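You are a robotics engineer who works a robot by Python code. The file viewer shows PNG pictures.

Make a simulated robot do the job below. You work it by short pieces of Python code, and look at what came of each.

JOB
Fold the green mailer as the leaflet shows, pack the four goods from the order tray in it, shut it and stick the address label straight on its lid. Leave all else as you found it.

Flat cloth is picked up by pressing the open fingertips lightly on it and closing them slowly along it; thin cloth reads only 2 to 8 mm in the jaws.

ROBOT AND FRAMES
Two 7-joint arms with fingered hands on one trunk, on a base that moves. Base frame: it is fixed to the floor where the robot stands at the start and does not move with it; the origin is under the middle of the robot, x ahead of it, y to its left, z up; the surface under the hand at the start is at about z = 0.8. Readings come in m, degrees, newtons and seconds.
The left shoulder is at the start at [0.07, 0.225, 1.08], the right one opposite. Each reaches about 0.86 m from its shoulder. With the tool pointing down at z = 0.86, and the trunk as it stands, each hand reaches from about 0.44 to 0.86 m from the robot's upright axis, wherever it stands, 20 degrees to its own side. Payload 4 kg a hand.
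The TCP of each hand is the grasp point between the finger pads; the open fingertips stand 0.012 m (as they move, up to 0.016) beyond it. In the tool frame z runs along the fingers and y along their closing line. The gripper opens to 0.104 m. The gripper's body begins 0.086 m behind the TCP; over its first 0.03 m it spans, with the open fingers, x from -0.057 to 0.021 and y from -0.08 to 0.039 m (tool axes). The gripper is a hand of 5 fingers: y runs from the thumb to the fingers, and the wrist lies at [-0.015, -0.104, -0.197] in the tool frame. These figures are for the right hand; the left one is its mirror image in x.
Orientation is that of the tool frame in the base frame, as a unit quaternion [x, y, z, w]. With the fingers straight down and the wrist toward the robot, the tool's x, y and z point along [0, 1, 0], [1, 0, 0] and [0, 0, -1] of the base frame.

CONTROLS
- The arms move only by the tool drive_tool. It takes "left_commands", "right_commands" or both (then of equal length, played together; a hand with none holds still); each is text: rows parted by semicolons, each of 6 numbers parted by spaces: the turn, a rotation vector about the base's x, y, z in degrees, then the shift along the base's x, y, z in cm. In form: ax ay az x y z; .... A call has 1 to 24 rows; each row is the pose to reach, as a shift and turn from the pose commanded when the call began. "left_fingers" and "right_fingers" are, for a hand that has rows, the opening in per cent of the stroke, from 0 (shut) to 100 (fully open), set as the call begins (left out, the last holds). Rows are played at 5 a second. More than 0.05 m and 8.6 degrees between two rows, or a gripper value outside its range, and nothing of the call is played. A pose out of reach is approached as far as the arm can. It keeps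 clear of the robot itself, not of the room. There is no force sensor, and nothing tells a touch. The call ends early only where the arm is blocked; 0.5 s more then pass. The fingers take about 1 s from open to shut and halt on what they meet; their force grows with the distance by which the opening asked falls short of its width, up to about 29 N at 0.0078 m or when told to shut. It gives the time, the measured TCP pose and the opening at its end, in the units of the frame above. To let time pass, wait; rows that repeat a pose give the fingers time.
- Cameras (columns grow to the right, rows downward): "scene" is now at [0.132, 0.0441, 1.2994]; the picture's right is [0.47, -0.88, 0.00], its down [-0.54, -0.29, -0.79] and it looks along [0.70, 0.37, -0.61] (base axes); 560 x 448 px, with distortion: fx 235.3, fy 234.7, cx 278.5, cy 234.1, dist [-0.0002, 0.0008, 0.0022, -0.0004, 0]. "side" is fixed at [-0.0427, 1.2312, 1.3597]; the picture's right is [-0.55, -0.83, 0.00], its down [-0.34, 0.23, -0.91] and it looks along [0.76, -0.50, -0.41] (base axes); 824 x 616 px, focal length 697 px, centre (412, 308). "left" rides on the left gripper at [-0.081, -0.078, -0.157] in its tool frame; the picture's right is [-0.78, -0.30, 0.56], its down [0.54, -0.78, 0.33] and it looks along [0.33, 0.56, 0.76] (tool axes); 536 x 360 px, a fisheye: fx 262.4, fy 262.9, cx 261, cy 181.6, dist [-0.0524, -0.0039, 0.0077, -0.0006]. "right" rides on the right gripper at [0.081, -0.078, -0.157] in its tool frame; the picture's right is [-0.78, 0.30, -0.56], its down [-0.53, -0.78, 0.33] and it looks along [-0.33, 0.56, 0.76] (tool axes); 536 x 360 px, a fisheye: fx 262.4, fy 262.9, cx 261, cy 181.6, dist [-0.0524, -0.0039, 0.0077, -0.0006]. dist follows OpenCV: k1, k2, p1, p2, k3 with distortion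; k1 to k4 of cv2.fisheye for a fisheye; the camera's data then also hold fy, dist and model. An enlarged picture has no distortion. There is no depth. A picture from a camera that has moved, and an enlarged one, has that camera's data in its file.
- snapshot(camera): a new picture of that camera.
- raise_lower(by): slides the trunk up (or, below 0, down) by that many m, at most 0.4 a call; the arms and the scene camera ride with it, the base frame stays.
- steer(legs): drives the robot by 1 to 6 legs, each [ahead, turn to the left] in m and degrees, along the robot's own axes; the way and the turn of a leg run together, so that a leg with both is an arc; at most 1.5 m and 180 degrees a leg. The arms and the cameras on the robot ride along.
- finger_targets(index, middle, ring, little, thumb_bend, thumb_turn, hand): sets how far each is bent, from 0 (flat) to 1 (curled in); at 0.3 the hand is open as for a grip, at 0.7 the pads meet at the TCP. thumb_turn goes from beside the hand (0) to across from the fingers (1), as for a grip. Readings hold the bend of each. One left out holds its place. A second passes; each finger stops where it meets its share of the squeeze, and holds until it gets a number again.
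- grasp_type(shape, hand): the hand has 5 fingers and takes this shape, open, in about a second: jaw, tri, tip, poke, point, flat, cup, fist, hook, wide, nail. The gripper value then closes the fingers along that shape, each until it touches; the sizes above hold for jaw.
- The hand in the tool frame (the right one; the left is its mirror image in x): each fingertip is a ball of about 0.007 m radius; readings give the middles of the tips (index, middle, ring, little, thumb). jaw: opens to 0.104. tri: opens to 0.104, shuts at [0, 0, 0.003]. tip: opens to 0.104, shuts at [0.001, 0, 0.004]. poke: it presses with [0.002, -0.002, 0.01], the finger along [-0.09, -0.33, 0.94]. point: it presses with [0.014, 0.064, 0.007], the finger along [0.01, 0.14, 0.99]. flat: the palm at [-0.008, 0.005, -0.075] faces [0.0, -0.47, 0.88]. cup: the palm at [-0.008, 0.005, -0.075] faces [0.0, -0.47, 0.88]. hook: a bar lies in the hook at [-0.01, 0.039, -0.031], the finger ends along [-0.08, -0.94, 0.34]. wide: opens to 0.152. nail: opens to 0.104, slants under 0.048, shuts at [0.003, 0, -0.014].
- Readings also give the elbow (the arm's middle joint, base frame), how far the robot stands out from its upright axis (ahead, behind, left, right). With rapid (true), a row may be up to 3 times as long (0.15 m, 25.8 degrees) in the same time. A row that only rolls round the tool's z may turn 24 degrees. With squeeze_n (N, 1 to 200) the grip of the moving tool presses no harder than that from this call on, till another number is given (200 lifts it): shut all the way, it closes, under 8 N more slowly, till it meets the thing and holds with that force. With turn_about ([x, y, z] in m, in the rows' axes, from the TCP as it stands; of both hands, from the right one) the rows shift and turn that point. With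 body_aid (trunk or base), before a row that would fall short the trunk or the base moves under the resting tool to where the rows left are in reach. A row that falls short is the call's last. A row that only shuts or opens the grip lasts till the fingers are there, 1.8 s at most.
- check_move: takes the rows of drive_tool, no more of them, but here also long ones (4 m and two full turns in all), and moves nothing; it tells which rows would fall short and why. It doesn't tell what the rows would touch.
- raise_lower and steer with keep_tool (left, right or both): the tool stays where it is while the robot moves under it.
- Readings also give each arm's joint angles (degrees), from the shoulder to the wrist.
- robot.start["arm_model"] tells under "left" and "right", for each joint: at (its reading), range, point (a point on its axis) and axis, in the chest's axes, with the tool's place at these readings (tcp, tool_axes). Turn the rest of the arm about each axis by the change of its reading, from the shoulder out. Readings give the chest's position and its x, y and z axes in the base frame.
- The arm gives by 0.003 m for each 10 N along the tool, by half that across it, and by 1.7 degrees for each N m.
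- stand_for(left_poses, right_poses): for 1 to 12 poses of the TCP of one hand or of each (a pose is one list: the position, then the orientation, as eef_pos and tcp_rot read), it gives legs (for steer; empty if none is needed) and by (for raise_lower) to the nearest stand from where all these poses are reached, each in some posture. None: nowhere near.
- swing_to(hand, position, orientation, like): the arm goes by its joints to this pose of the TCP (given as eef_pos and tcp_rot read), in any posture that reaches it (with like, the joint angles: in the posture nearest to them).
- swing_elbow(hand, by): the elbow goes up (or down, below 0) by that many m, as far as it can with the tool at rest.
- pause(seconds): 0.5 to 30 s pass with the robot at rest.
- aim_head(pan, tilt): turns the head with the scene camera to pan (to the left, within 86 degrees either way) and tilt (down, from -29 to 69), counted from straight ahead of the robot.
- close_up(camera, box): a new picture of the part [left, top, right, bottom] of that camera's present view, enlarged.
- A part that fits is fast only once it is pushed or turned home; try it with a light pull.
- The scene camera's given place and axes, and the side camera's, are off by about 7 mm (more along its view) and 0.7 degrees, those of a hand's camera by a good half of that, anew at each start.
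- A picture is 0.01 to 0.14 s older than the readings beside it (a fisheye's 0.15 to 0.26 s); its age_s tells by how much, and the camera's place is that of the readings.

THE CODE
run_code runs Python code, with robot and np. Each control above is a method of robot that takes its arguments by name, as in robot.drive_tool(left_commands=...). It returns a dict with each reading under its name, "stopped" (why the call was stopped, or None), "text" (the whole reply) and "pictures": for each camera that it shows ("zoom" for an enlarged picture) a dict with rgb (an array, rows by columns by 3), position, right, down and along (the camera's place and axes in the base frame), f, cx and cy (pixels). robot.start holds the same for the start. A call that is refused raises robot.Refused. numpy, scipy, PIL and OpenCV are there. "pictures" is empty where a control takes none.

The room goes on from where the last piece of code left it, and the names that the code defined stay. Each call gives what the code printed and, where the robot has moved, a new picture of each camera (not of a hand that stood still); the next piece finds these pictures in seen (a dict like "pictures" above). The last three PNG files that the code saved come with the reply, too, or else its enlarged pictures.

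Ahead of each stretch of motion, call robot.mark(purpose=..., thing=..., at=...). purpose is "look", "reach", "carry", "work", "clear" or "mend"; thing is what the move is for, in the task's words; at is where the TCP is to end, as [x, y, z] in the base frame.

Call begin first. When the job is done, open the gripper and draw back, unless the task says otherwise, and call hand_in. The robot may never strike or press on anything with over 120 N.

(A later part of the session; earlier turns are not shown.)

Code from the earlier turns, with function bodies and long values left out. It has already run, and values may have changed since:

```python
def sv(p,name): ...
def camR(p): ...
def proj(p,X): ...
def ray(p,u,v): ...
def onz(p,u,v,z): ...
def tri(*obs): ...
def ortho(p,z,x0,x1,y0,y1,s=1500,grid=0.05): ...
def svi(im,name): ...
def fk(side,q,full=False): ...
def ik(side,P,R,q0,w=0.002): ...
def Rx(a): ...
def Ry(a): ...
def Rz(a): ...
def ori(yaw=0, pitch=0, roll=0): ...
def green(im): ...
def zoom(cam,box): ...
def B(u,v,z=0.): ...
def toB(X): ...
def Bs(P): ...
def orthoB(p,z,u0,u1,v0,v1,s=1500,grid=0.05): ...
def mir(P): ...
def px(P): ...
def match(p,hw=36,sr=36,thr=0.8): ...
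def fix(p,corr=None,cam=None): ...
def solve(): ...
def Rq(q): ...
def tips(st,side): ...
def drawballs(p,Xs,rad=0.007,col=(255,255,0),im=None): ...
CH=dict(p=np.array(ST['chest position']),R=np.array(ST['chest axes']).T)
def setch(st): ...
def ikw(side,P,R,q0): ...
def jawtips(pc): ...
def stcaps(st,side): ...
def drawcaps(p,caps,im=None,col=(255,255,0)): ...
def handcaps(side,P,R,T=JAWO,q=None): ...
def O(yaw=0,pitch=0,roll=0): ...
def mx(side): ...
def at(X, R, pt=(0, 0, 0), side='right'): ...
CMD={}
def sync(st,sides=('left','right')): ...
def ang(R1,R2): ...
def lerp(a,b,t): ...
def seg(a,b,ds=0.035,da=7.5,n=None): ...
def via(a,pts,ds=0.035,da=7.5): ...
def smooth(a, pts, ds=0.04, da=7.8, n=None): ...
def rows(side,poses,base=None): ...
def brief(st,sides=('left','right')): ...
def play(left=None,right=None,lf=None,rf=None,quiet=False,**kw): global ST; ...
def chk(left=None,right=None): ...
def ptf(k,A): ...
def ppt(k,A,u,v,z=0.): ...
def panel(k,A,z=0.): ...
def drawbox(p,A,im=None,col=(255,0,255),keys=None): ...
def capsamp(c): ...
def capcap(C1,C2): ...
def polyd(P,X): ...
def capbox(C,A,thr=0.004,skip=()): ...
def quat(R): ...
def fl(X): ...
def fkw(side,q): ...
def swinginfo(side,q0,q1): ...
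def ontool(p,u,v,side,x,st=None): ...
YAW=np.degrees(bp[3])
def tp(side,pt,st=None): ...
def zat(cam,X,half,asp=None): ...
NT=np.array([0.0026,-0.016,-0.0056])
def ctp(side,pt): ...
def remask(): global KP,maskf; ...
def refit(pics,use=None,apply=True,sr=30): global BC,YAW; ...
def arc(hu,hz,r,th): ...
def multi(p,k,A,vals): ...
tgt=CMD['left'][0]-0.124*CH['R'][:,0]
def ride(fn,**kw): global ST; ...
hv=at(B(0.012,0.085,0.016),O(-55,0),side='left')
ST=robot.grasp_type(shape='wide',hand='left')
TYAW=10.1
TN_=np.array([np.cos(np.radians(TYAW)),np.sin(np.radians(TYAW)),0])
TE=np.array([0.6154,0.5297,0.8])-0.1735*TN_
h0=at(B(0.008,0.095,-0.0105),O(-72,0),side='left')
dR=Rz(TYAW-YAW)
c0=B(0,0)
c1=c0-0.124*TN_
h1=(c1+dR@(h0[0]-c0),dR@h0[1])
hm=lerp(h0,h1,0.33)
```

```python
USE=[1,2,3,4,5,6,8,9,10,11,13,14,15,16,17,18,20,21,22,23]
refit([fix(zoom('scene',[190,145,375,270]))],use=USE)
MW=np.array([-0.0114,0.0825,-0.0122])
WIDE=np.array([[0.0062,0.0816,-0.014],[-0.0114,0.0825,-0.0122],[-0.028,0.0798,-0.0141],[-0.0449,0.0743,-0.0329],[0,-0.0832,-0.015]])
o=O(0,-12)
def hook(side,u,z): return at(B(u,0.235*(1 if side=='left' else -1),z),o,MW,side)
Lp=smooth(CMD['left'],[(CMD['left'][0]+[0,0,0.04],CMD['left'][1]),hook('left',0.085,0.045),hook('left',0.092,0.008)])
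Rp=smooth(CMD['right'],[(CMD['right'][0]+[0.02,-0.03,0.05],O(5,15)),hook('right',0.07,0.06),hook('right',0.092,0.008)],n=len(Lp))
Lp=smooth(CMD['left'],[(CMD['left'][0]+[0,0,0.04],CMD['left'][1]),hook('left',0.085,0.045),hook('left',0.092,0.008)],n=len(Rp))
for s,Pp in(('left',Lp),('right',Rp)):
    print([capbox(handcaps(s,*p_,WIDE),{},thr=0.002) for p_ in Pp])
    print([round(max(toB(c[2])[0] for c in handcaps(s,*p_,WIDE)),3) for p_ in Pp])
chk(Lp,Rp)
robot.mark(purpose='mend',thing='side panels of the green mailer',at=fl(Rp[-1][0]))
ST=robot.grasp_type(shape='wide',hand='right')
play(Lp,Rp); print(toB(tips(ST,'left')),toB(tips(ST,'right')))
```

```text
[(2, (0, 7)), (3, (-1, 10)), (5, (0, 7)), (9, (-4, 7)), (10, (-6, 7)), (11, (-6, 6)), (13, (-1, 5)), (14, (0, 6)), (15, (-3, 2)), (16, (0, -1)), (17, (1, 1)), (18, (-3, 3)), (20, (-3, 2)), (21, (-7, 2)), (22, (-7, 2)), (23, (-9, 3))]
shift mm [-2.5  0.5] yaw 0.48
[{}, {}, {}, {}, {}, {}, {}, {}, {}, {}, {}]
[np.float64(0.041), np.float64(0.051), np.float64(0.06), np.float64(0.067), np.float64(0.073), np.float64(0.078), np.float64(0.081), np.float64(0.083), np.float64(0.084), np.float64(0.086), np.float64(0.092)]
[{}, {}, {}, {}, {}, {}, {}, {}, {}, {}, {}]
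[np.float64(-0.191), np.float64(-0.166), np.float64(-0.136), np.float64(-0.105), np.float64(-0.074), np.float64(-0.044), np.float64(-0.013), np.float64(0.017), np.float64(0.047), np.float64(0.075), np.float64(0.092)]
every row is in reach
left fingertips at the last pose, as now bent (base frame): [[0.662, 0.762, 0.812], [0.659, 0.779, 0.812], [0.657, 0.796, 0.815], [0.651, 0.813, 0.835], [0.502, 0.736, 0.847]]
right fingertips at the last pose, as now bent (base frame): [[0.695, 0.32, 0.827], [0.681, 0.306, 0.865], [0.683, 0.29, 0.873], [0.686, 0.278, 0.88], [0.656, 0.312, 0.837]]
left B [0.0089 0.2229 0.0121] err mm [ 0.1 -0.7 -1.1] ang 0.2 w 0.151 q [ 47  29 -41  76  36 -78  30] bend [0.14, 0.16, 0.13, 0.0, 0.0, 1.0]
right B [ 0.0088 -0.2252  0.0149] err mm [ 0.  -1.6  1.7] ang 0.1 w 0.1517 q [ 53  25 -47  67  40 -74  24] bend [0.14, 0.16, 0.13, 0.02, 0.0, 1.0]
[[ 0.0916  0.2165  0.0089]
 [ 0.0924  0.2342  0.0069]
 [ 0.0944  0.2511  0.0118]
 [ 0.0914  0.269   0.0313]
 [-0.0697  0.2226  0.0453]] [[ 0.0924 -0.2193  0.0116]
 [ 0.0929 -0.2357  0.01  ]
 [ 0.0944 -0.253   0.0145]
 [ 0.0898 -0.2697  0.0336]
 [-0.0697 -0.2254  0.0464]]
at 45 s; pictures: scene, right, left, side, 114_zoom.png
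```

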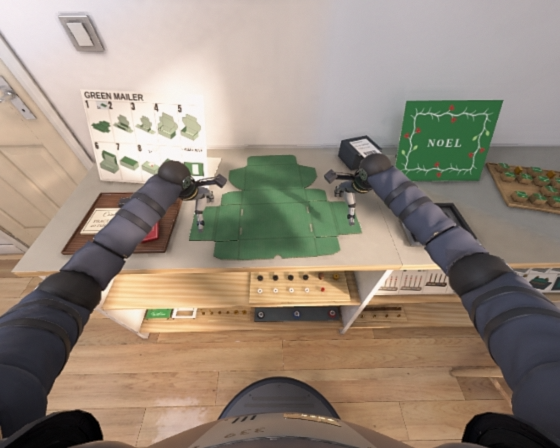

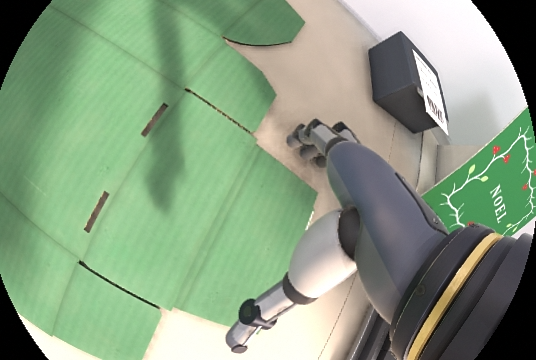

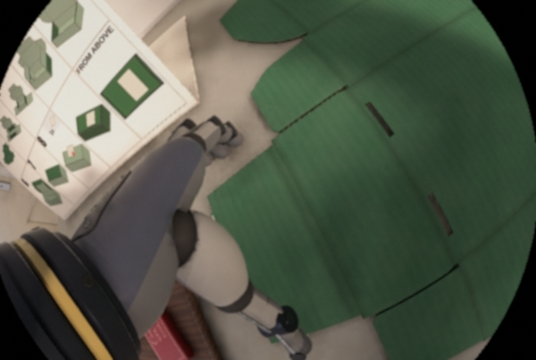

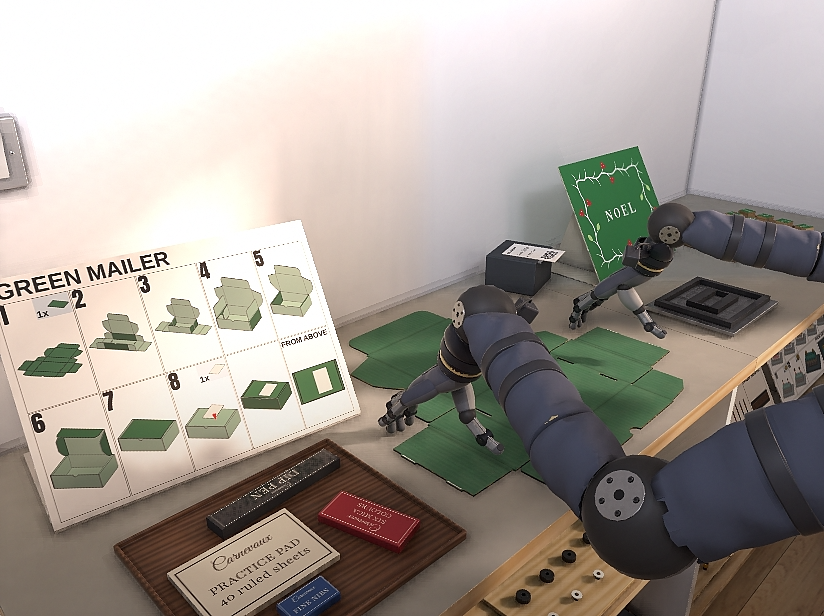

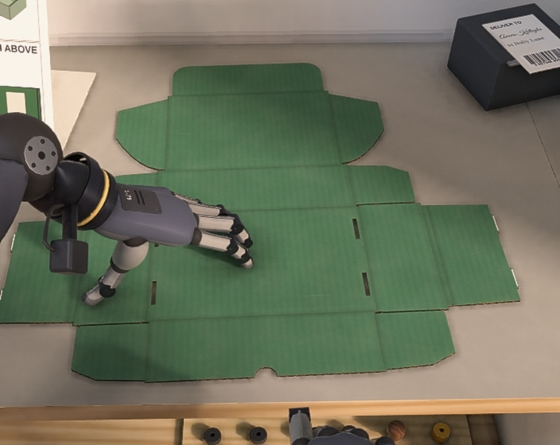

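```python
def nudge(side,d): CMD[side]=(CMD[side][0]+Rz(YAW)@np.array(d)/1000,CMD[side][1])
nudge('right',[0,-1,1.5]); nudge('left',[0,-0.3,-0.7])
c0=B(0,0); n0=(c0-TE)@TN_; print(n0)
c1=c0-(n0-0.052)*TN_; dR=Rz(TYAW-YAW); H={}
for s in('left','right'):
    a=hook(s,0.088,0.003); b=hook(s,0.079,0.003); e_=(c1+dR@(b[0]-c0),dR@b[1])
    H[s]=seg(CMD[s],a,n=2)+seg(a,b,n=2)+[lerp(b,e_,t) for t in(.06,.16,.3,.45,.6,.75,.88,.96,1)]
robot.mark(purpose='work',thing='green mailer (slide its front over the bench edge)',at=fl(H['right'][-1][0]))
play(H['left'],H['right'])
BC=c1[:2].copy(); YAW=TYAW
refit([fix(zoom('scene',[170,165,385,310]))],use=USE)
```

```text
0.17644211051245137
left B [-0.1206  0.2267  0.0092] err mm [ 0.  -1.3  1. ] ang 0.6 w 0.1514 q [ 30  43 -39 109  35 -84  42] bend [0.14, 0.15, 0.13, 0.0, 0.0, 1.0]
right B [-0.1365 -0.2186  0.0107] err mm [0.  0.3 2.5] ang 0.6 w 0.1521 q [ 35  42 -45 106  37 -82  44] bend [0.14, 0.15, 0.13, 0.02, 0.0, 1.0]
[(1, (-2, -18)), (2, (-2, -19)), (4, (-1, -22)), (5, (-1, -19)), (6, (-2, -17)), (8, (-1, -21)), (9, (0, -20)), (10, (-1, -21)), (11, (-1, -20)), (13, (-1, -18)), (14, (-1, -16)), (16, (-1, -22)), (17, (-1, -20)), (18, (0, -19)), (20, (-2, -19)), (21, (-3, -21)), (22, (-2, -21)), (23, (-3, -21))]
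shift mm [9.9 0.6] yaw 0.03
at 48 s; pictures: scene, right, left, side, 120_zoom.png
```

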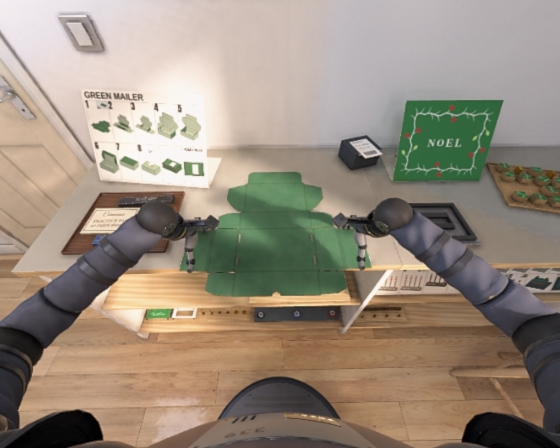

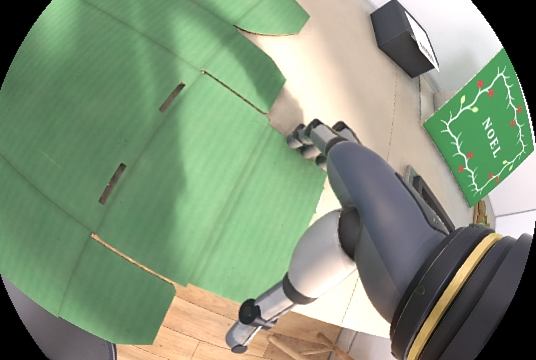

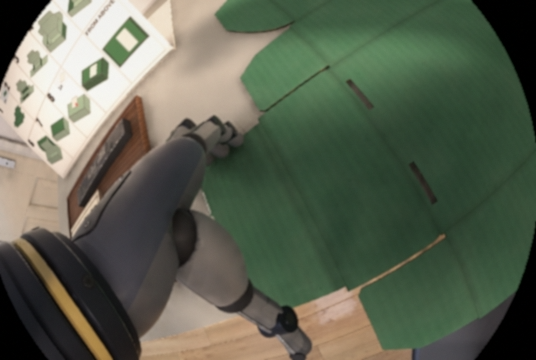

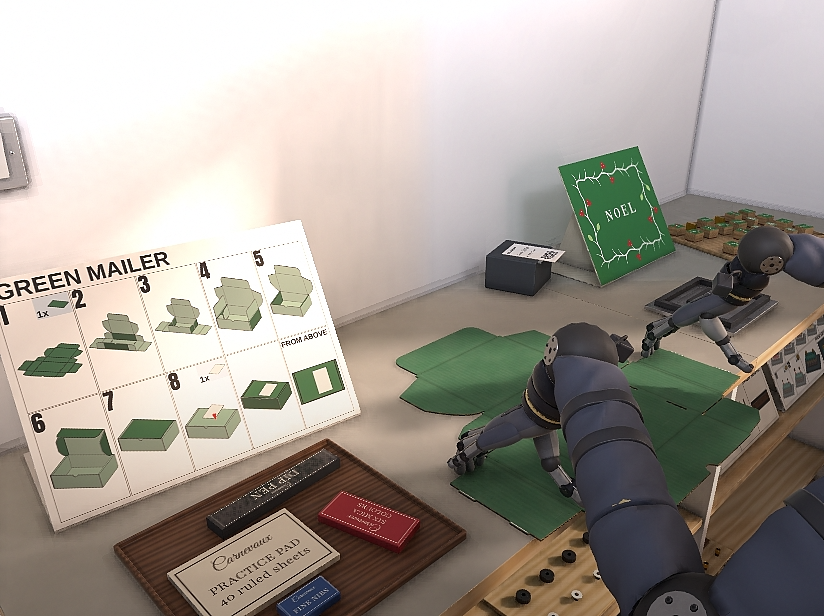

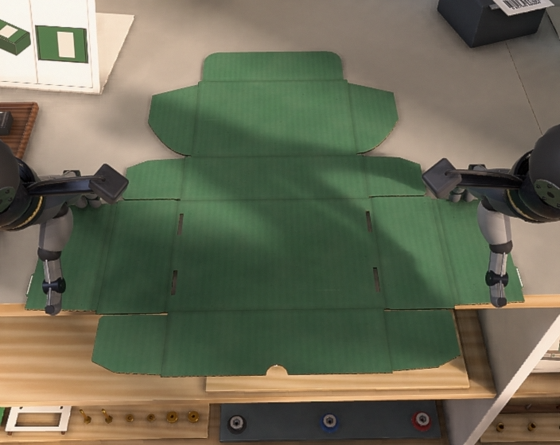

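```python
print(toB(tips(ST,'left'))[1],toB(tips(ST,'right'))[1])
def tableu(): return toB(TE)[0]
_cb=capbox
def capbox(C,A,thr=0.004,skip=()):
    out=_cb(C,A,thr,skip); out.pop('table',None); best=(1,'')
    for c in C:
        X=capsamp(c); n=(X-TE)@TN_; d=np.hypot(np.maximum(-n,0),np.maximum(X[:,2]-0.8,0)).min()-c[3]
        if d<best[0]: best=(d,c[0])
    if best[0]<thr: out['table']=(best[1],round(best[0]*1000,1))
    return {k:(v[0],float(v[1])) for k,v in out.items()}
def trace(side,poses,T,As=None,other=None,q=None,every=1,thr=0.004):
    q=np.array(ST[side+'_joint angles']) if q is None else q
    for i,p_ in enumerate(poses):
        q,e,a=ikw(side,*p_,q)
        if i%every and i<len(poses)-1: continue
        C=handcaps(side,*p_,T,q); A=As[i] if isinstance(As,list) else (As or {})
        oc=other[min(i,len(other)-1)] if other and isinstance(other[0],list) else other
        cc=capcap(C,oc) if oc else ''
        print(i,q.round().astype(int),'E%.1f'%e if e>.1 or a>1 else '',(float(cc[0]),)+cc[1:] if oc else '',capbox(C,A,thr))
    return q
hold=at(B(0.008,0.095,-0.0112),O(-72,0),side='left')
Lp=smooth(CMD['left'],[(CMD['left'][0]+[0.008,0,0.045],CMD['left'][1]),(hold[0]+[0,0,0.04],hold[1]),(hold[0]+[0,0,0.006],hold[1])])+[(hold[0]+[0,0,0.002],hold[1]),hold]
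qL=trace('left',Lp,WIDE,every=4); CL=handcaps('left',*hold,WIDE,qL)
T40=jawtips(42); TT=T40[4]+[0,0.001,0.002]
def wallpose(th,r,d,pit,v=-0.045,yaw=15): return at(B(*ppt('front',{'front':th},-0.077-r,v,-0.0015-d)),O(yaw,pit),TT)
Rp=smooth(CMD['right'],[(CMD['right'][0]+[0.008,0,0.045],CMD['right'][1]),wallpose(0,0.10,-0.05,25,v=-0.09),wallpose(0,0.095,0.018,38),wallpose(0,0.064,0.016,38)])
q=trace('right',Rp,T40,every=2,other=CL)
ths=[0,12,25,38,51,64,77,90,101,112]; ds=[.015,.012,.010,.009,.009,.009,.009,.009,.009,.009]
Fp=[wallpose(t,0.061,d,p_) for t,d,p_ in zip(ths,ds,np.linspace(38,14,10))]
trace('right',Fp,T40,[{'front':t} for t in ths],CL,q)
```

```text
[0.0706 0.2321 0.0053] [ 0.0706 -0.2343  0.0081]
0 [ 33  43 -38 109  39 -87  39]   {}
4 [ 36  41 -41 106  50 -76  13]   {}
8 [ 39  36 -44  98  64 -69 -19]   {}
12 [ 39  32 -46  90  69 -66 -36]   {'floor': ('f1b', -7.0), 'outL': ('thb', -5.2), 'table': ('f1b', -4.0)}
0 [ 38  42 -44 110  38 -86  44]  (0.214, 'f0b', 'f0b') {}
2 [ 29  45 -47 128  24 -82  52]  (0.178, 'f0b', 'f0b') {}
4 [ 19  43 -54 140  -1 -78  57]  (0.157, 'f0b', 'f0a') {}
6 [  8  39 -65 139 -34 -69  64]  (0.152, 'f0b', 'f0a') {}
8 [  7  34 -68 124 -51 -59  76]  (0.115, 'f0b', 'f0a') {'front': ('thb', -5.5)}
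0 [  8  34 -68 124 -50 -58  75]  (0.113, 'f0b', 'f0a') {'front': ('thb', -7.0)}
1 [ 10  34 -67 128 -43 -62  70]  (0.11, 'f0b', 'f0a') {'front': ('thb', -7.7)}
2 [ 12  33 -67 130 -36 -66  65]  (0.106, 'f0b', 'f0a') {'front': ('thb', -7.2)}
3 [ 15  32 -65 132 -29 -70  61]  (0.101, 'f0b', 'f0a') {'front': ('thb', -5.3)}
4 [ 19  31 -64 133 -22 -73  58]  (0.094, 'f0b', 'f0a') {'front': ('thb', -2.6)}
5 [ 22  30 -62 132 -15 -76  56]  (0.086, 'f0b', 'f0a') {'front': ('thb', -0.6)}
6 [ 25  29 -60 131  -9 -78  54]  (0.077, 'f0b', 'f0a') {'front': ('thb', -0.3)}
7 [ 28  27 -58 128  -3 -80  52]  (0.067, 'f0b', 'f0a') {'front': ('thb', 0.1)}
8 [ 31  26 -57 125   1 -81  50]  (0.059, 'f0b', 'f0a') {'front': ('thb', 0.3)}
9 [ 33  25 -56 122   5 -81  49]  (0.05, 'f0b', 'f0a') {'front': ('thb', 0.4)}
at 48 s; pictures: none, as the robot has not moved
```

```python
Rp=smooth(CMD['right'],[(CMD['right'][0]+[0.008,0,0.045],CMD['right'][1]),wallpose(0,0.10,-0.05,25,v=-0.09),wallpose(0,0.098,0.024,38),wallpose(0,0.066,0.022,38)],n=14)
robot.mark(purpose='reach',thing='front wall of the green mailer',at=fl(Rp[-1][0]))
play(Lp,Rp,rf=42); print(toB(tips(ST,'left')),ST['right_fingertips'])
```

```text
left B [ 0.0089  0.0938 -0.0076] err mm [ 0.9 -1.2  3.6] ang 0.7 w 0.1518 q [ 39  33 -47  90  70 -66 -36] bend [0.14, 0.15, 0.13, 0.0, 0.0, 1.0]
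right B [-0.125  -0.0396  0.0013] err mm [ 0.5  0.9 -0.4] ang 0.2 w 0.0632 q [  6  34 -67 123 -52 -57  76] bend [0.46, 0.45, 0.45, 0.45, 0.46, 0.99]
[[ 0.0276  0.0133  0.0061]
 [ 0.044   0.0171  0.0071]
 [ 0.0612  0.0227  0.0108]
 [ 0.076   0.035   0.0293]
 [-0.0159  0.1734  0.0065]] [[0.0055, 0.0395, 0.0036], [-0.0104, 0.039, 0.0039], [-0.0276, 0.0401, -0.0001], [-0.0428, 0.042, -0.0123], [-0.0004, -0.0392, 0.0035]]
at 51 s; pictures: scene, right, left, side
```

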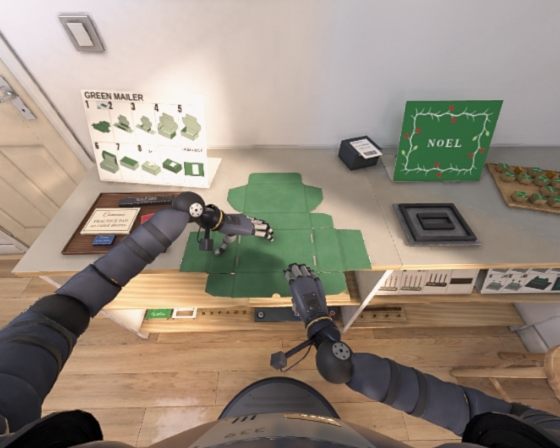

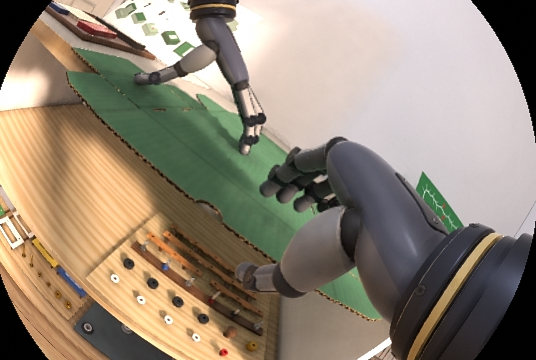

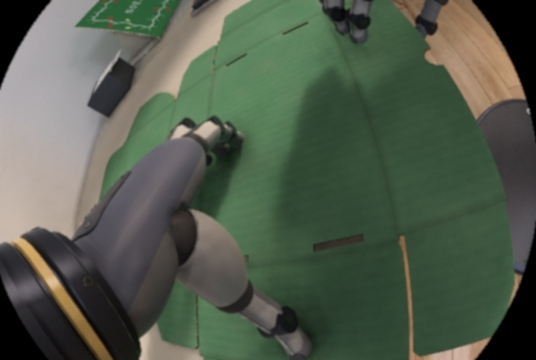

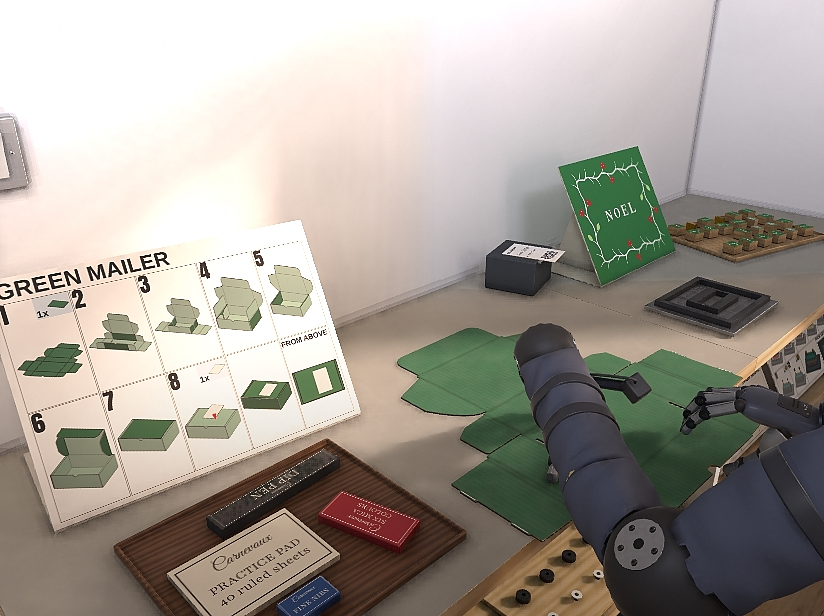

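```python
TT=np.array([0,-0.038,0.0055]); T40=np.array(ST['right_fingertips'])
ths=[0,10,22,35,48,61,74,86,97,104,108]; ds=[.021,.017,.014,.011,.009,.009,.009,.009,.009,.009,.009]
Fp=[wallpose(t,0.062,d,p_) for t,d,p_ in zip(ths,ds,np.linspace(38,14,11))]
trace('right',Fp,T40,[{'front':t} for t in ths],CL,every=5); print(capbox(CL,{'front':115}))
robot.mark(purpose='work',thing='front wall of the green mailer',at=fl(Fp[-1][0]))
play(right=Fp)
c=zat('left',B(-0.07,0.06,0.035),110); s_=zat('side',B(-0.07,0.1,0.035),70); sc=zat('scene',B(-0.04,0,0.035),60)
svi(np.hstack([multi(c,'front',{},[100,110,120])]),'a.png'); svi(multi(sc,'front',{},[100,110,120]),'b.png')
```

```text
0 [  7  33 -66 122 -49 -57  75]  (0.098, 'f0b', 'f0a') {'front': ('thb', -1.6)}
5 [ 21  29 -61 131 -17 -74  56]  (0.077, 'f0b', 'f0a') {'front': ('thb', -0.6)}
10 [ 33  24 -55 121   6 -81  48]  (0.046, 'f0b', 'f0a') {'front': ('thb', 0.4)}
{'floor': ('f1b', -7.0), 'outL': ('thb', -5.2), 'table': ('f1b', -4.0)}
right B [-0.0331 -0.0352  0.0755] err mm [-1.5  0.4  1.2] ang 0.5 w 0.0638 q [ 33  24 -55 121   6 -81  47] bend [0.45, 0.45, 0.45, 0.45, 0.46, 1.0]
at 54 s; pictures: scene, right, side, a.png, b.png
```

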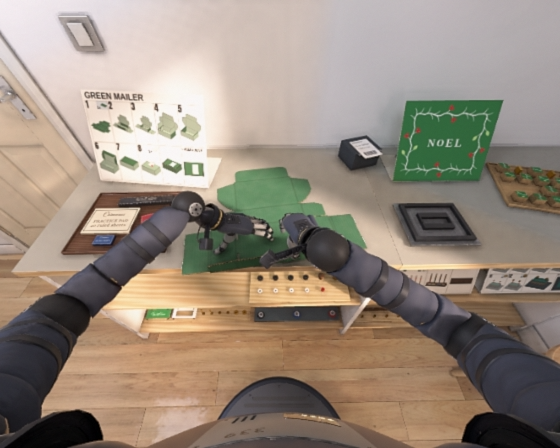

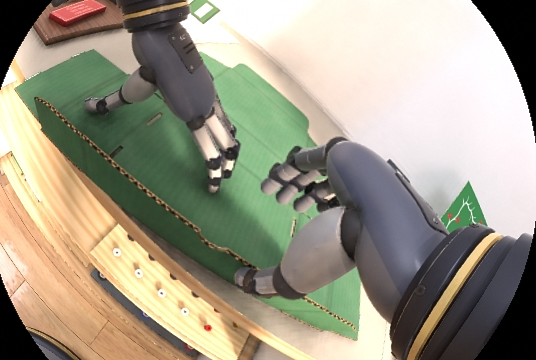

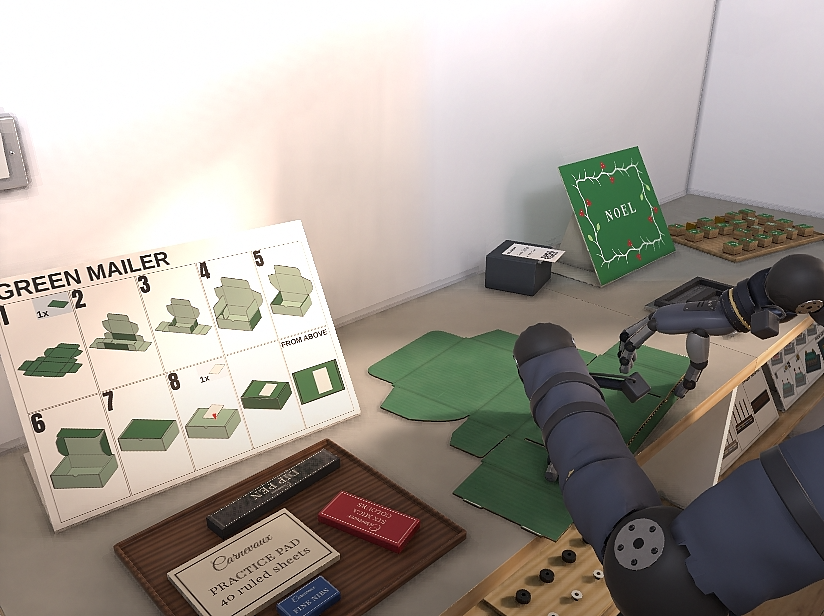

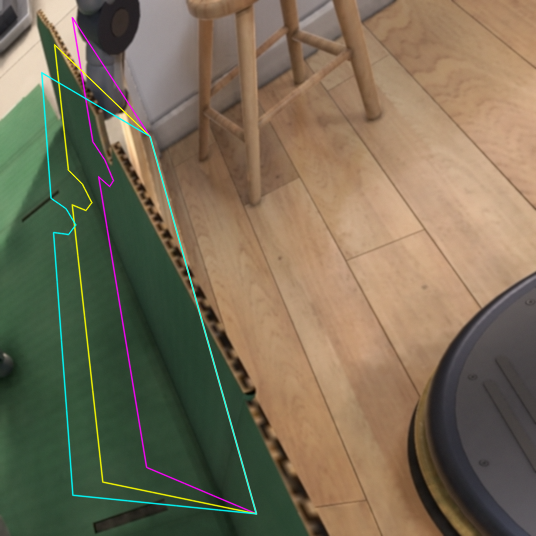

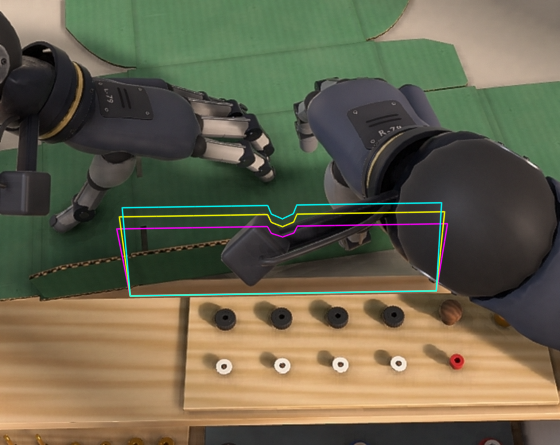

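```python
BC=B(0.012,-0.002)[:2]; YAW+=6
sc=fix(zoom('scene',[170,160,385,310]))
refit([sc],use=[1,3,4,6,8,9,10,11,15,18,20,21,22,23],sr=36); refit([sc],use=[1,3,4,6,8,9,10,11,15,18,20,21,22,23])
c=zat('right',B(-0.07,0.06,0.035),120); d=zat('left',B(-0.07,0.06,0.035),130)
svi(np.hstack([drawbox(c,{'front':90}),drawbox(d,{'front':90})]),'a.png'); svi(drawbox(sc,{'front':90}),'b.png')
print(tp('right',TT),toB(tips(ST,'left')))
```

```text
[(3, (-12, -5)), (4, (-2, -10)), (9, (-30, -17)), (10, (-35, -19))]
shift mm [14.9  3.8] yaw 2.43
[(3, (1, 3)), (4, (0, -2)), (9, (0, -1)), (10, (-1, 0)), (11, (-1, 1)), (15, (-2, 2)), (18, (-1, 2)), (20, (-1, 0)), (21, (-2, 0)), (22, (-2, 0)), (23, (-3, 0))]
shift mm [-0.2  0.5] yaw 0.01
[-0.0997 -0.0343  0.061 ] [[ 0.0038  0.0089  0.0078]
 [ 0.0204  0.0111  0.0081]
 [ 0.0384  0.0134  0.0127]
 [ 0.0548  0.0235  0.0312]
 [-0.0153  0.1726  0.008 ]]
at 54 s; pictures: a.png, b.png
```

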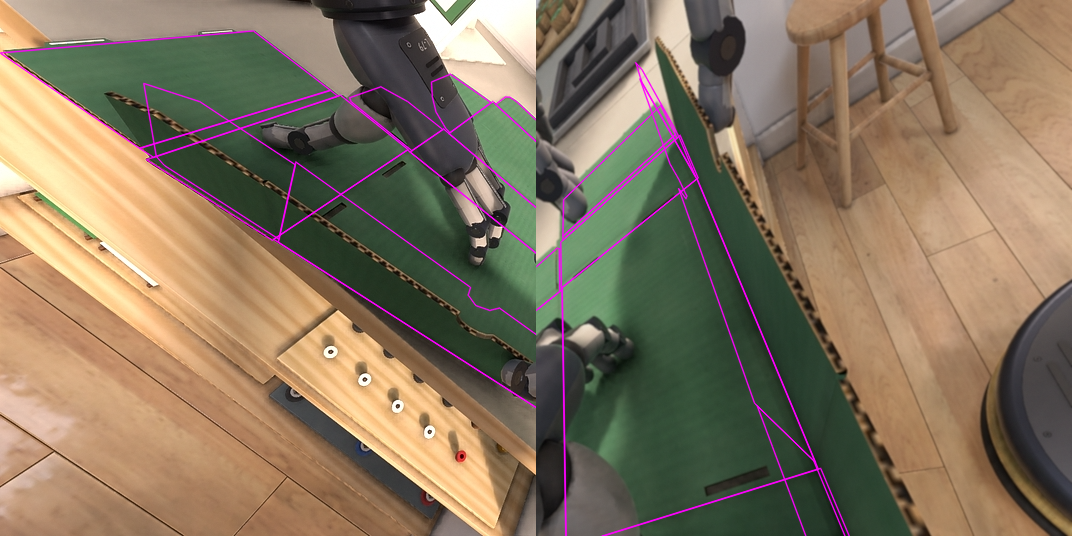

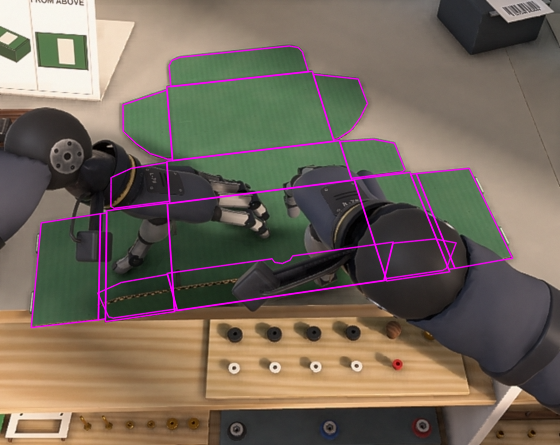

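```python
def wallang(side='right'):
    x=tp(side,TT); d=x[[0,2]]-np.array([-0.0764,-0.0015]); r=np.linalg.norm(d)
    return np.degrees(np.arctan2(d[1],-d[0])+np.arcsin(0.009/r))
print(wallang())
hold=at(B(0.018,0.062,0.0045),O(-68,0),side='left')
T85=jawtips(85)
Rp=[wallpose(t,0.060,0.009,p_,v=-0.034,yaw=10) for t,p_ in((68,17),(58,19),(48,21),(42,22))]
a=CMD['left']
Lp=[a,a,(a[0]+[0,0,0.008],a[1])]+seg((a[0]+[0,0,0.008],a[1]),(hold[0]+[0,0,0.03],hold[1]),n=3)+[(hold[0]+[0,0,z],hold[1]) for z in(0.022,0.014)]
robot.mark(purpose='mend',thing='floor of the green mailer (firmer hold)',at=fl(hold[0]))
play(Lp[:6],Rp,quiet=True)
play([(hold[0]+[0,0,z],hold[1]) for z in(0.026,0.02,0.014,0.009,0.005,0.002,0)],lf=58); print(toB(tips(ST,'left')),ST['left_fingertips'])
c=zat('right',B(-0.07,0.06,0.035),120); d=zat('left',B(-0.07,0.06,0.035),130)
svi(np.hstack([multi(c,'front',{},[40,50,60,70]),multi(d,'front',{},[40,50,60,70])]),'a.png')
```

```text
77.26965973142397
left B [0.0173 0.0609 0.0102] err mm [-0.7 -1.1  5.7] ang 1.2 w 0.089 q [ 41  28 -47  90  60 -64 -19] bend [0.36, 0.36, 0.36, 0.36, 0.36, 0.98]
[[ 0.0307  0.0119  0.007 ]
 [ 0.0468  0.017   0.0081]
 [ 0.0628  0.023   0.0119]
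 [ 0.0765  0.029   0.0277]
 [-0.0017  0.1114  0.006 ]] [[-0.006, 0.0504, 0.0042], [0.0108, 0.0517, 0.0031], [0.0279, 0.0522, -0.0007], [0.0428, 0.0521, -0.0166], [0.0013, -0.054, 0.0031]]
at 57 s; pictures: scene, right, left, side, a.png
```

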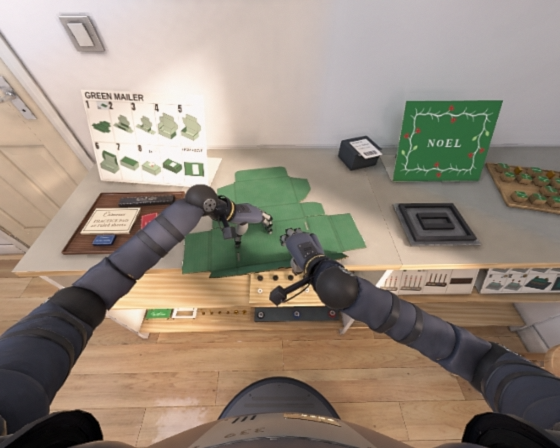

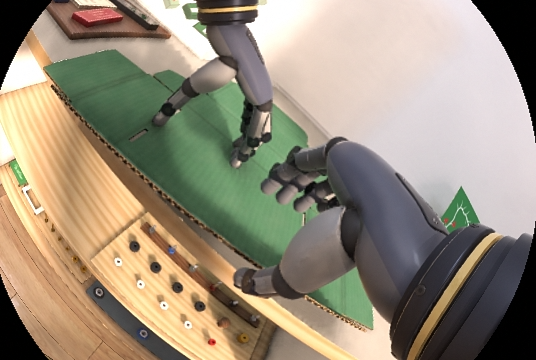

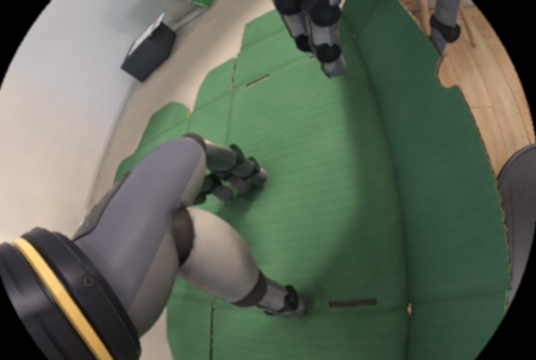

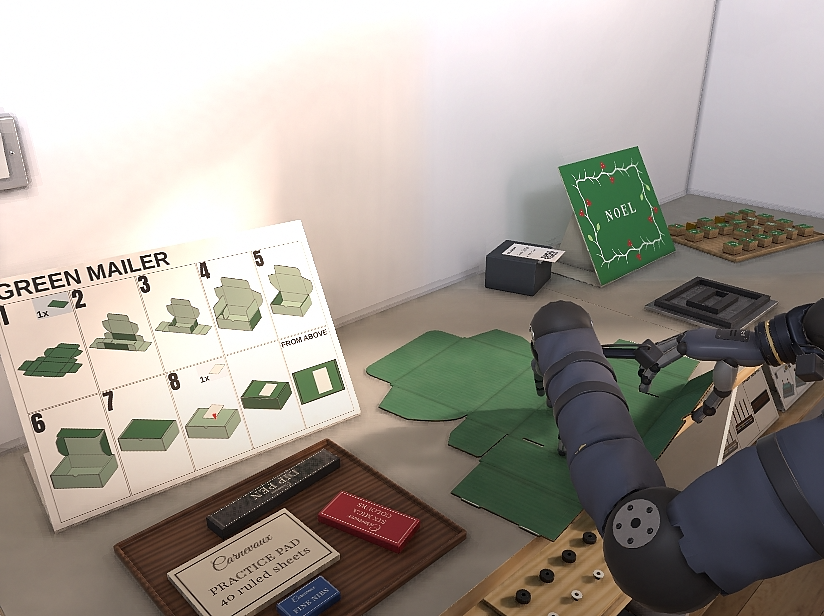

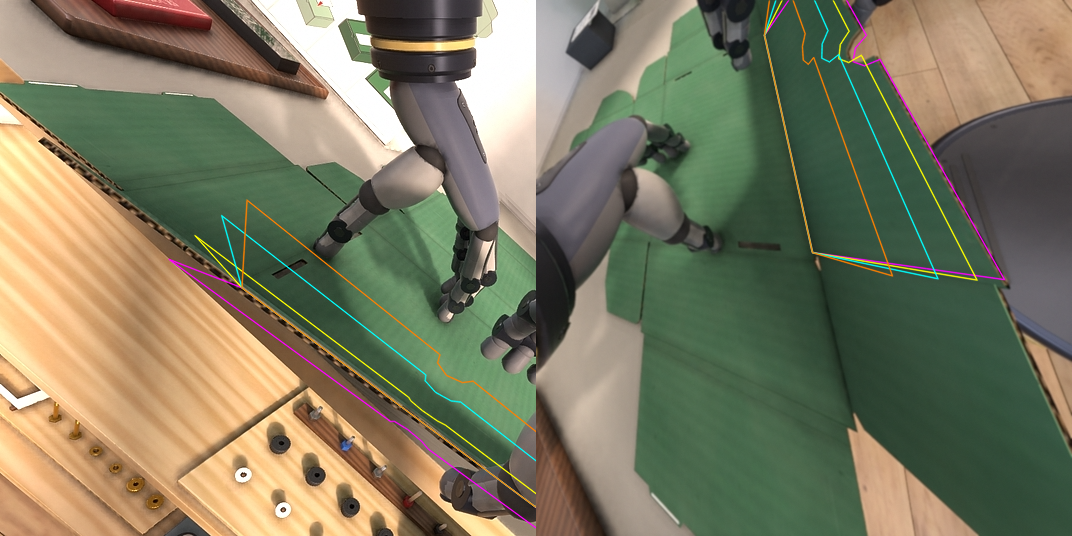

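```python
sc=fix(zoom('scene',[170,160,385,310])); refit([sc],use=[1,3,4,6,8,9,10,11,15,18,20,21,22,23])
X=B(*tp('right',TT)); c=zat('right',X,45); d=zat('left',X,45); e=zat('side',X,52,1)
svi(np.hstack([c['rgb'],d['rgb']]),'a.png'); svi(multi(e,'front',{},[40,45,50]),'b.png')
for t in(42,44,46,48): print(t,capbox(stcaps(ST,'right'),{'front':t},thr=0.01))
```

```text
[(3, (0, -2)), (4, (1, -6)), (6, (-1, -3)), (9, (-1, -7)), (10, (-3, -5)), (11, (-2, -5)), (15, (-2, -5)), (18, (-1, -5)), (20, (-2, -6)), (21, (-3, -7)), (22, (-3, -7)), (23, (-4, -6))]
shift mm [2.7 0.4] yaw 0.17
42 {'front': ('thb', -2.3)}
44 {'front': ('thb', -0.1)}
46 {'front': ('thb', 2.3)}
48 {'front': ('thb', 4.8)}
at 57 s; pictures: a.png, b.png
```

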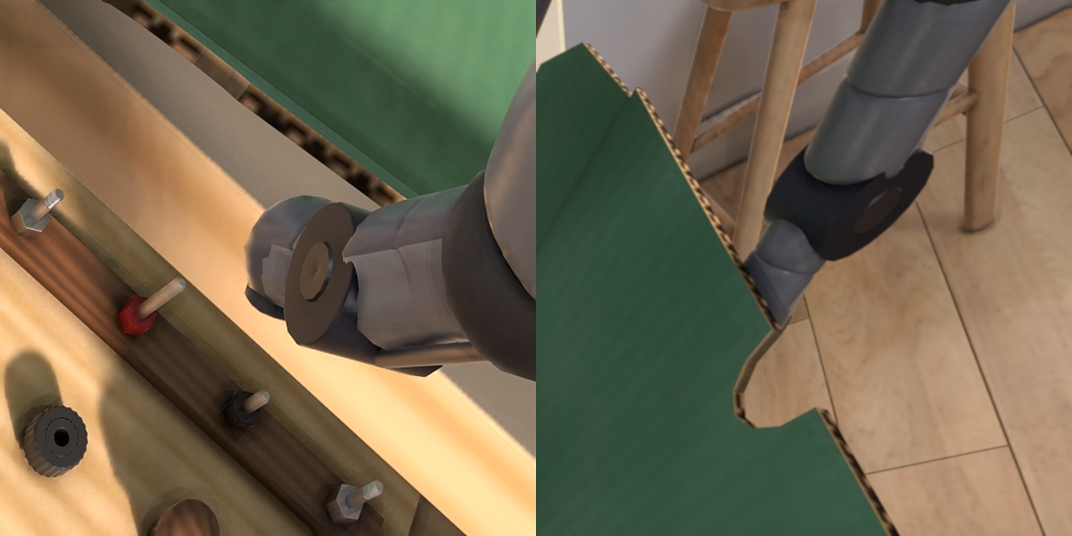

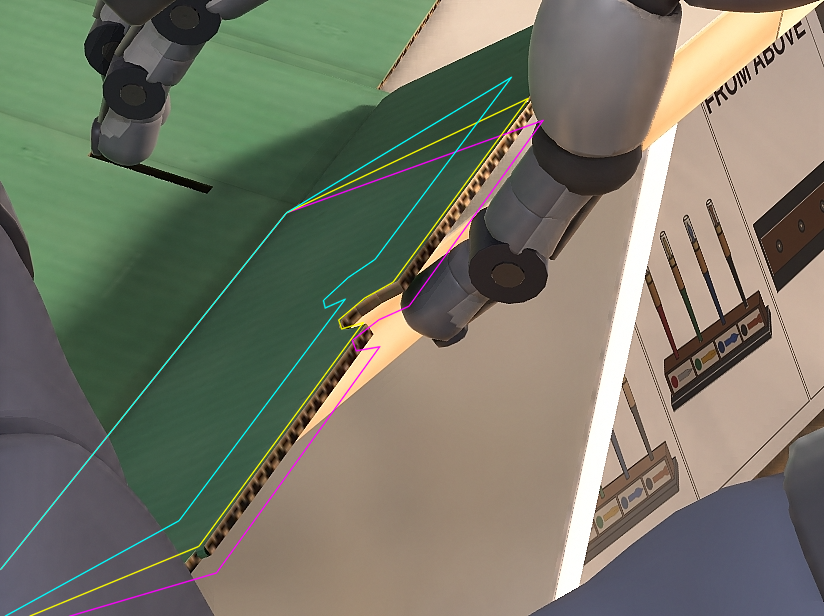

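```python
CL=stcaps(ST,'left'); print(capbox(CL,{'front':135}))
ths=[50,62,75,88,100,112,122,128]
Fp=[wallpose(t,0.061,0.009,p_,v=v,yaw=y) for t,p_,v,y in zip(ths,np.linspace(21,12,8),np.linspace(-.036,-.046,8),np.linspace(9,2,8))]
trace('right',Fp,T40,[{'front':t} for t in ths],CL,every=3)
robot.mark(purpose='work',thing='front wall of the green mailer',at=fl(Fp[-1][0]))
play(right=Fp); print(wallang())
sc=fix(zoom('scene',[170,160,385,310])); refit([sc],use=[1,3,4,6,8,9,10,11,15,18,20,21,22,23]); print(wallang())
c=zat('right',B(-0.06,0.06,0.035),120); svi(multi(c,'front',{},[110,120,130]),'a.png')
```

```text
{'floor': ('thb', -3.0), 'outL': ('thb', 0.6), 'table': ('thb', 0.0)}
0 [ 25  29 -57 125  -5 -71  50]  (0.065, 'f0b', 'f0a') {'front': ('thb', -2.4)}
3 [ 32  24 -54 119   3 -77  48]  (0.043, 'f0b', 'f0a') {'front': ('thb', 0.1)}
6 [ 36  21 -53 110   7 -78  46]  (0.031, 'f0b', 'f0a') {'front': ('thb', 0.7)}
7 [ 37  20 -52 108   8 -78  46]  (0.032, 'f0b', 'f0a') {'front': ('thb', 0.8)}
right B [-0.012  -0.043   0.0678] err mm [-1.8  1.5  2.8] ang 0.4 w 0.0633 q [ 37  20 -53 109   8 -79  46] bend [0.45, 0.45, 0.45, 0.45, 0.46, 0.99]
125.09787113429284
[(3, (2, 19)), (4, (18, 14)), (6, (-2, 10)), (9, (-7, -7))]
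shift mm [ 2.2 -4.7] yaw 2.05
122.30201312508949
at 59 s; pictures: scene, right, side, a.png
```

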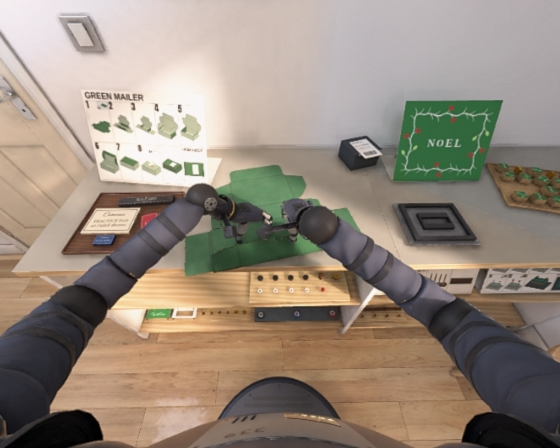

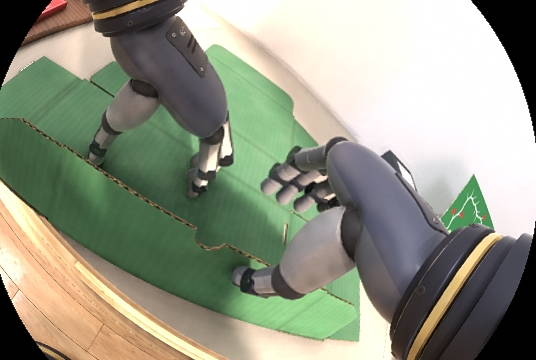

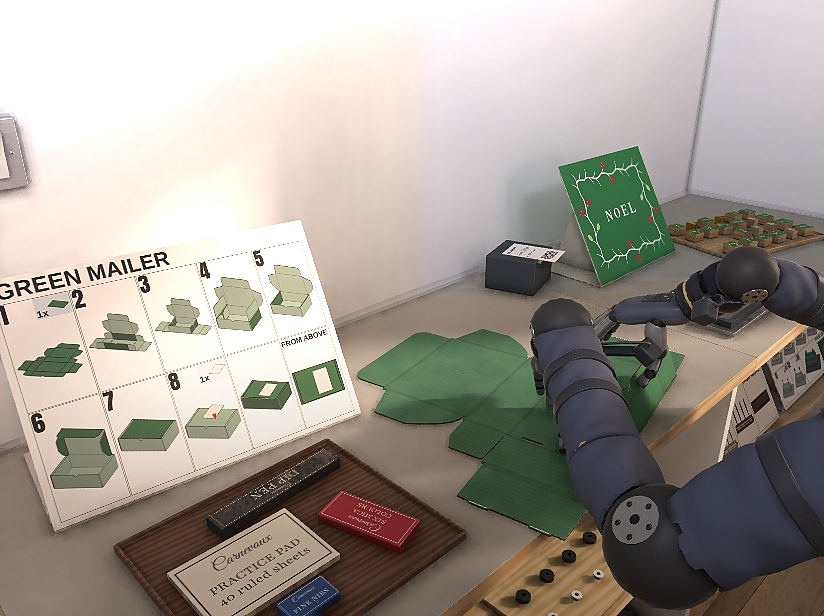

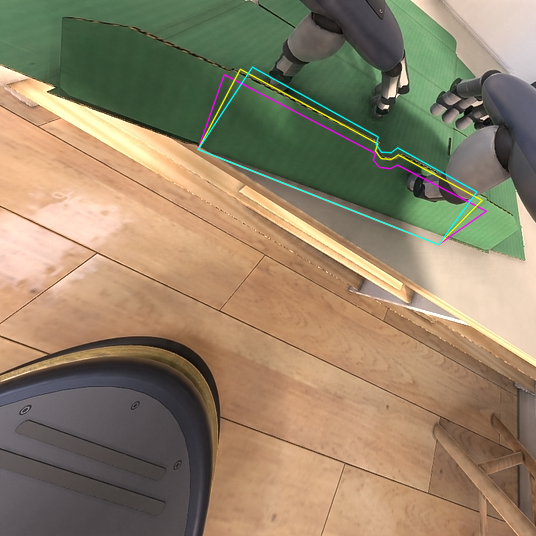

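```python
U2=[1,3,4,6,8,9,10,11,15,18,20,21,22,23]
refit([sc],use=U2,sr=36); refit([sc],use=U2); print(wallang(),YAW)
c=zat('right',B(-0.06,0.0,0.035),110); svi(np.hstack([multi(c,'front',{},[110,120,130]),c['rgb']]),'a.png'); svi(drawbox(sc,{'front':118}),'b.png')
print(toB(tips(ST,'left')))
```

```text
[(3, (-4, 4)), (4, (4, 0)), (6, (-6, 1)), (9, (3, -14)), (10, (-21, -6)), (11, (-22, -9)), (15, (-6, -28)), (20, (-6, -23)), (21, (-19, -24)), (22, (-22, -22)), (23, (-24, -18))]
shift mm [6.5 0.5] yaw 1.75
[(3, (1, 2)), (4, (1, -2)), (6, (0, 2)), (9, (20, -10)), (10, (-1, -1)), (11, (0, -1)), (15, (-1, 1)), (20, (2, -1)), (21, (-2, -2)), (22, (-2, -2)), (23, (-2, -1))]
shift mm [ 0.5 -0.2] yaw 0.09
115.32435247207361 22.618936533188094
[[ 0.0216  0.0125  0.0065]
 [ 0.0379  0.0185  0.0067]
 [ 0.0544  0.0215  0.0114]
 [ 0.0685  0.0264  0.0272]
 [-0.0043  0.1106  0.005 ]]
at 59 s; pictures: a.png, b.png
```

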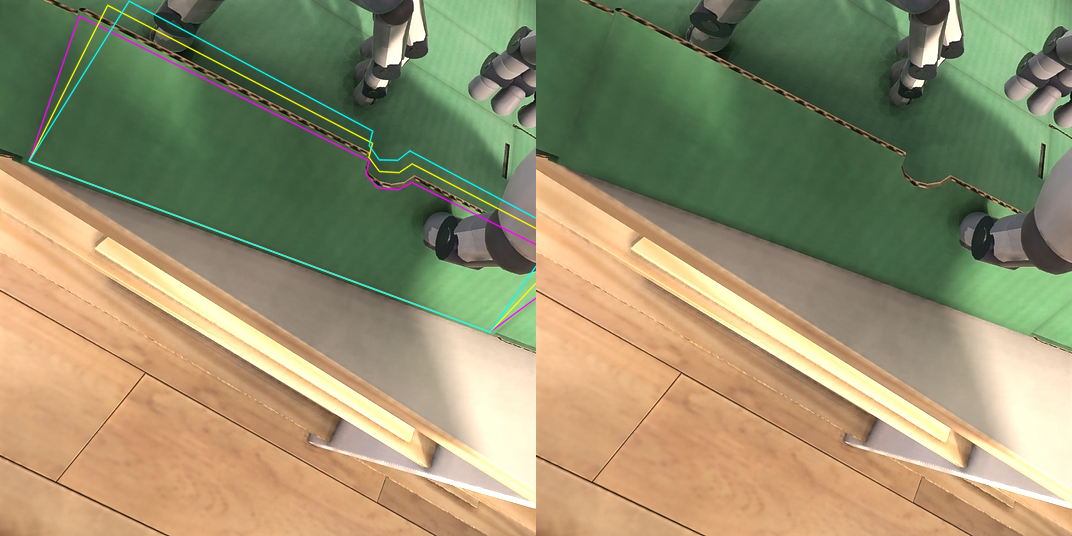

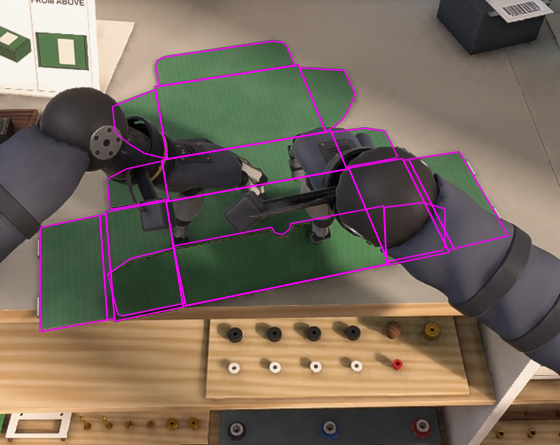

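```python
CL=stcaps(ST,'left'); x=tp('right',TT); print(x)
Fp=[wallpose(t,0.061,0.009,12,v=x[1],yaw=-2) for t in(122,128,133)]
Bk=[wallpose(t,0.061,0.009,p_,v=x[1],yaw=-2) for t,p_ in((125,12),(112,13),(98,15),(85,17),(74,19))]
trace('right',Fp,T40,{'front':130},CL,every=2)
robot.mark(purpose='work',thing='front wall of the green mailer',at=fl(Fp[-1][0]))
play(right=Fp); print(wallang())
c=zat('right',B(-0.06,0.0,0.035),110); ima=multi(c,'front',{},[110,120,130])
play(right=Bk)
sc=fix(zoom('scene',[170,160,385,310])); refit([sc],use=U2)
c=zat('right',B(-0.06,0.0,0.035),110); svi(np.hstack([ima,multi(c,'front',{},[80,90,100])]),'a.png')
```

```text
[-0.0598 -0.0364  0.0545]
0 [ 38  19 -53 107   8 -78  46]  (0.03, 'f0b', 'f0a') {}
2 [ 39  19 -53 105   8 -77  46]  (0.029, 'f0b', 'f0a') {'front': ('thb', -2.4)}
right B [-0.0068 -0.0378  0.0636] err mm [-1.1 -0.3  1.4] ang 0.3 w 0.0661 q [ 38  18 -53 105   9 -77  46] bend [0.45, 0.45, 0.45, 0.45, 0.44, 1.0]
131.21509272415904
right B [-0.0686 -0.037   0.0724] err mm [-1.   0.5  0.6] ang 0.2 w 0.0661 q [ 30  25 -55 120  -2 -78  52] bend [0.45, 0.45, 0.45, 0.45, 0.44, 0.99]
[(3, (1, 8)), (4, (6, 3)), (6, (-1, 5)), (9, (12, -8)), (10, (-11, 0)), (11, (-11, -2)), (15, (0, -14)), (18, (-2, -11)), (20, (-3, -12)), (21, (-10, -12)), (22, (-11, -10)), (23, (-13, -8))]
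shift mm [ 2.3 -1.2] yaw 1.17
at 63 s; pictures: scene, right, side, a.png
```

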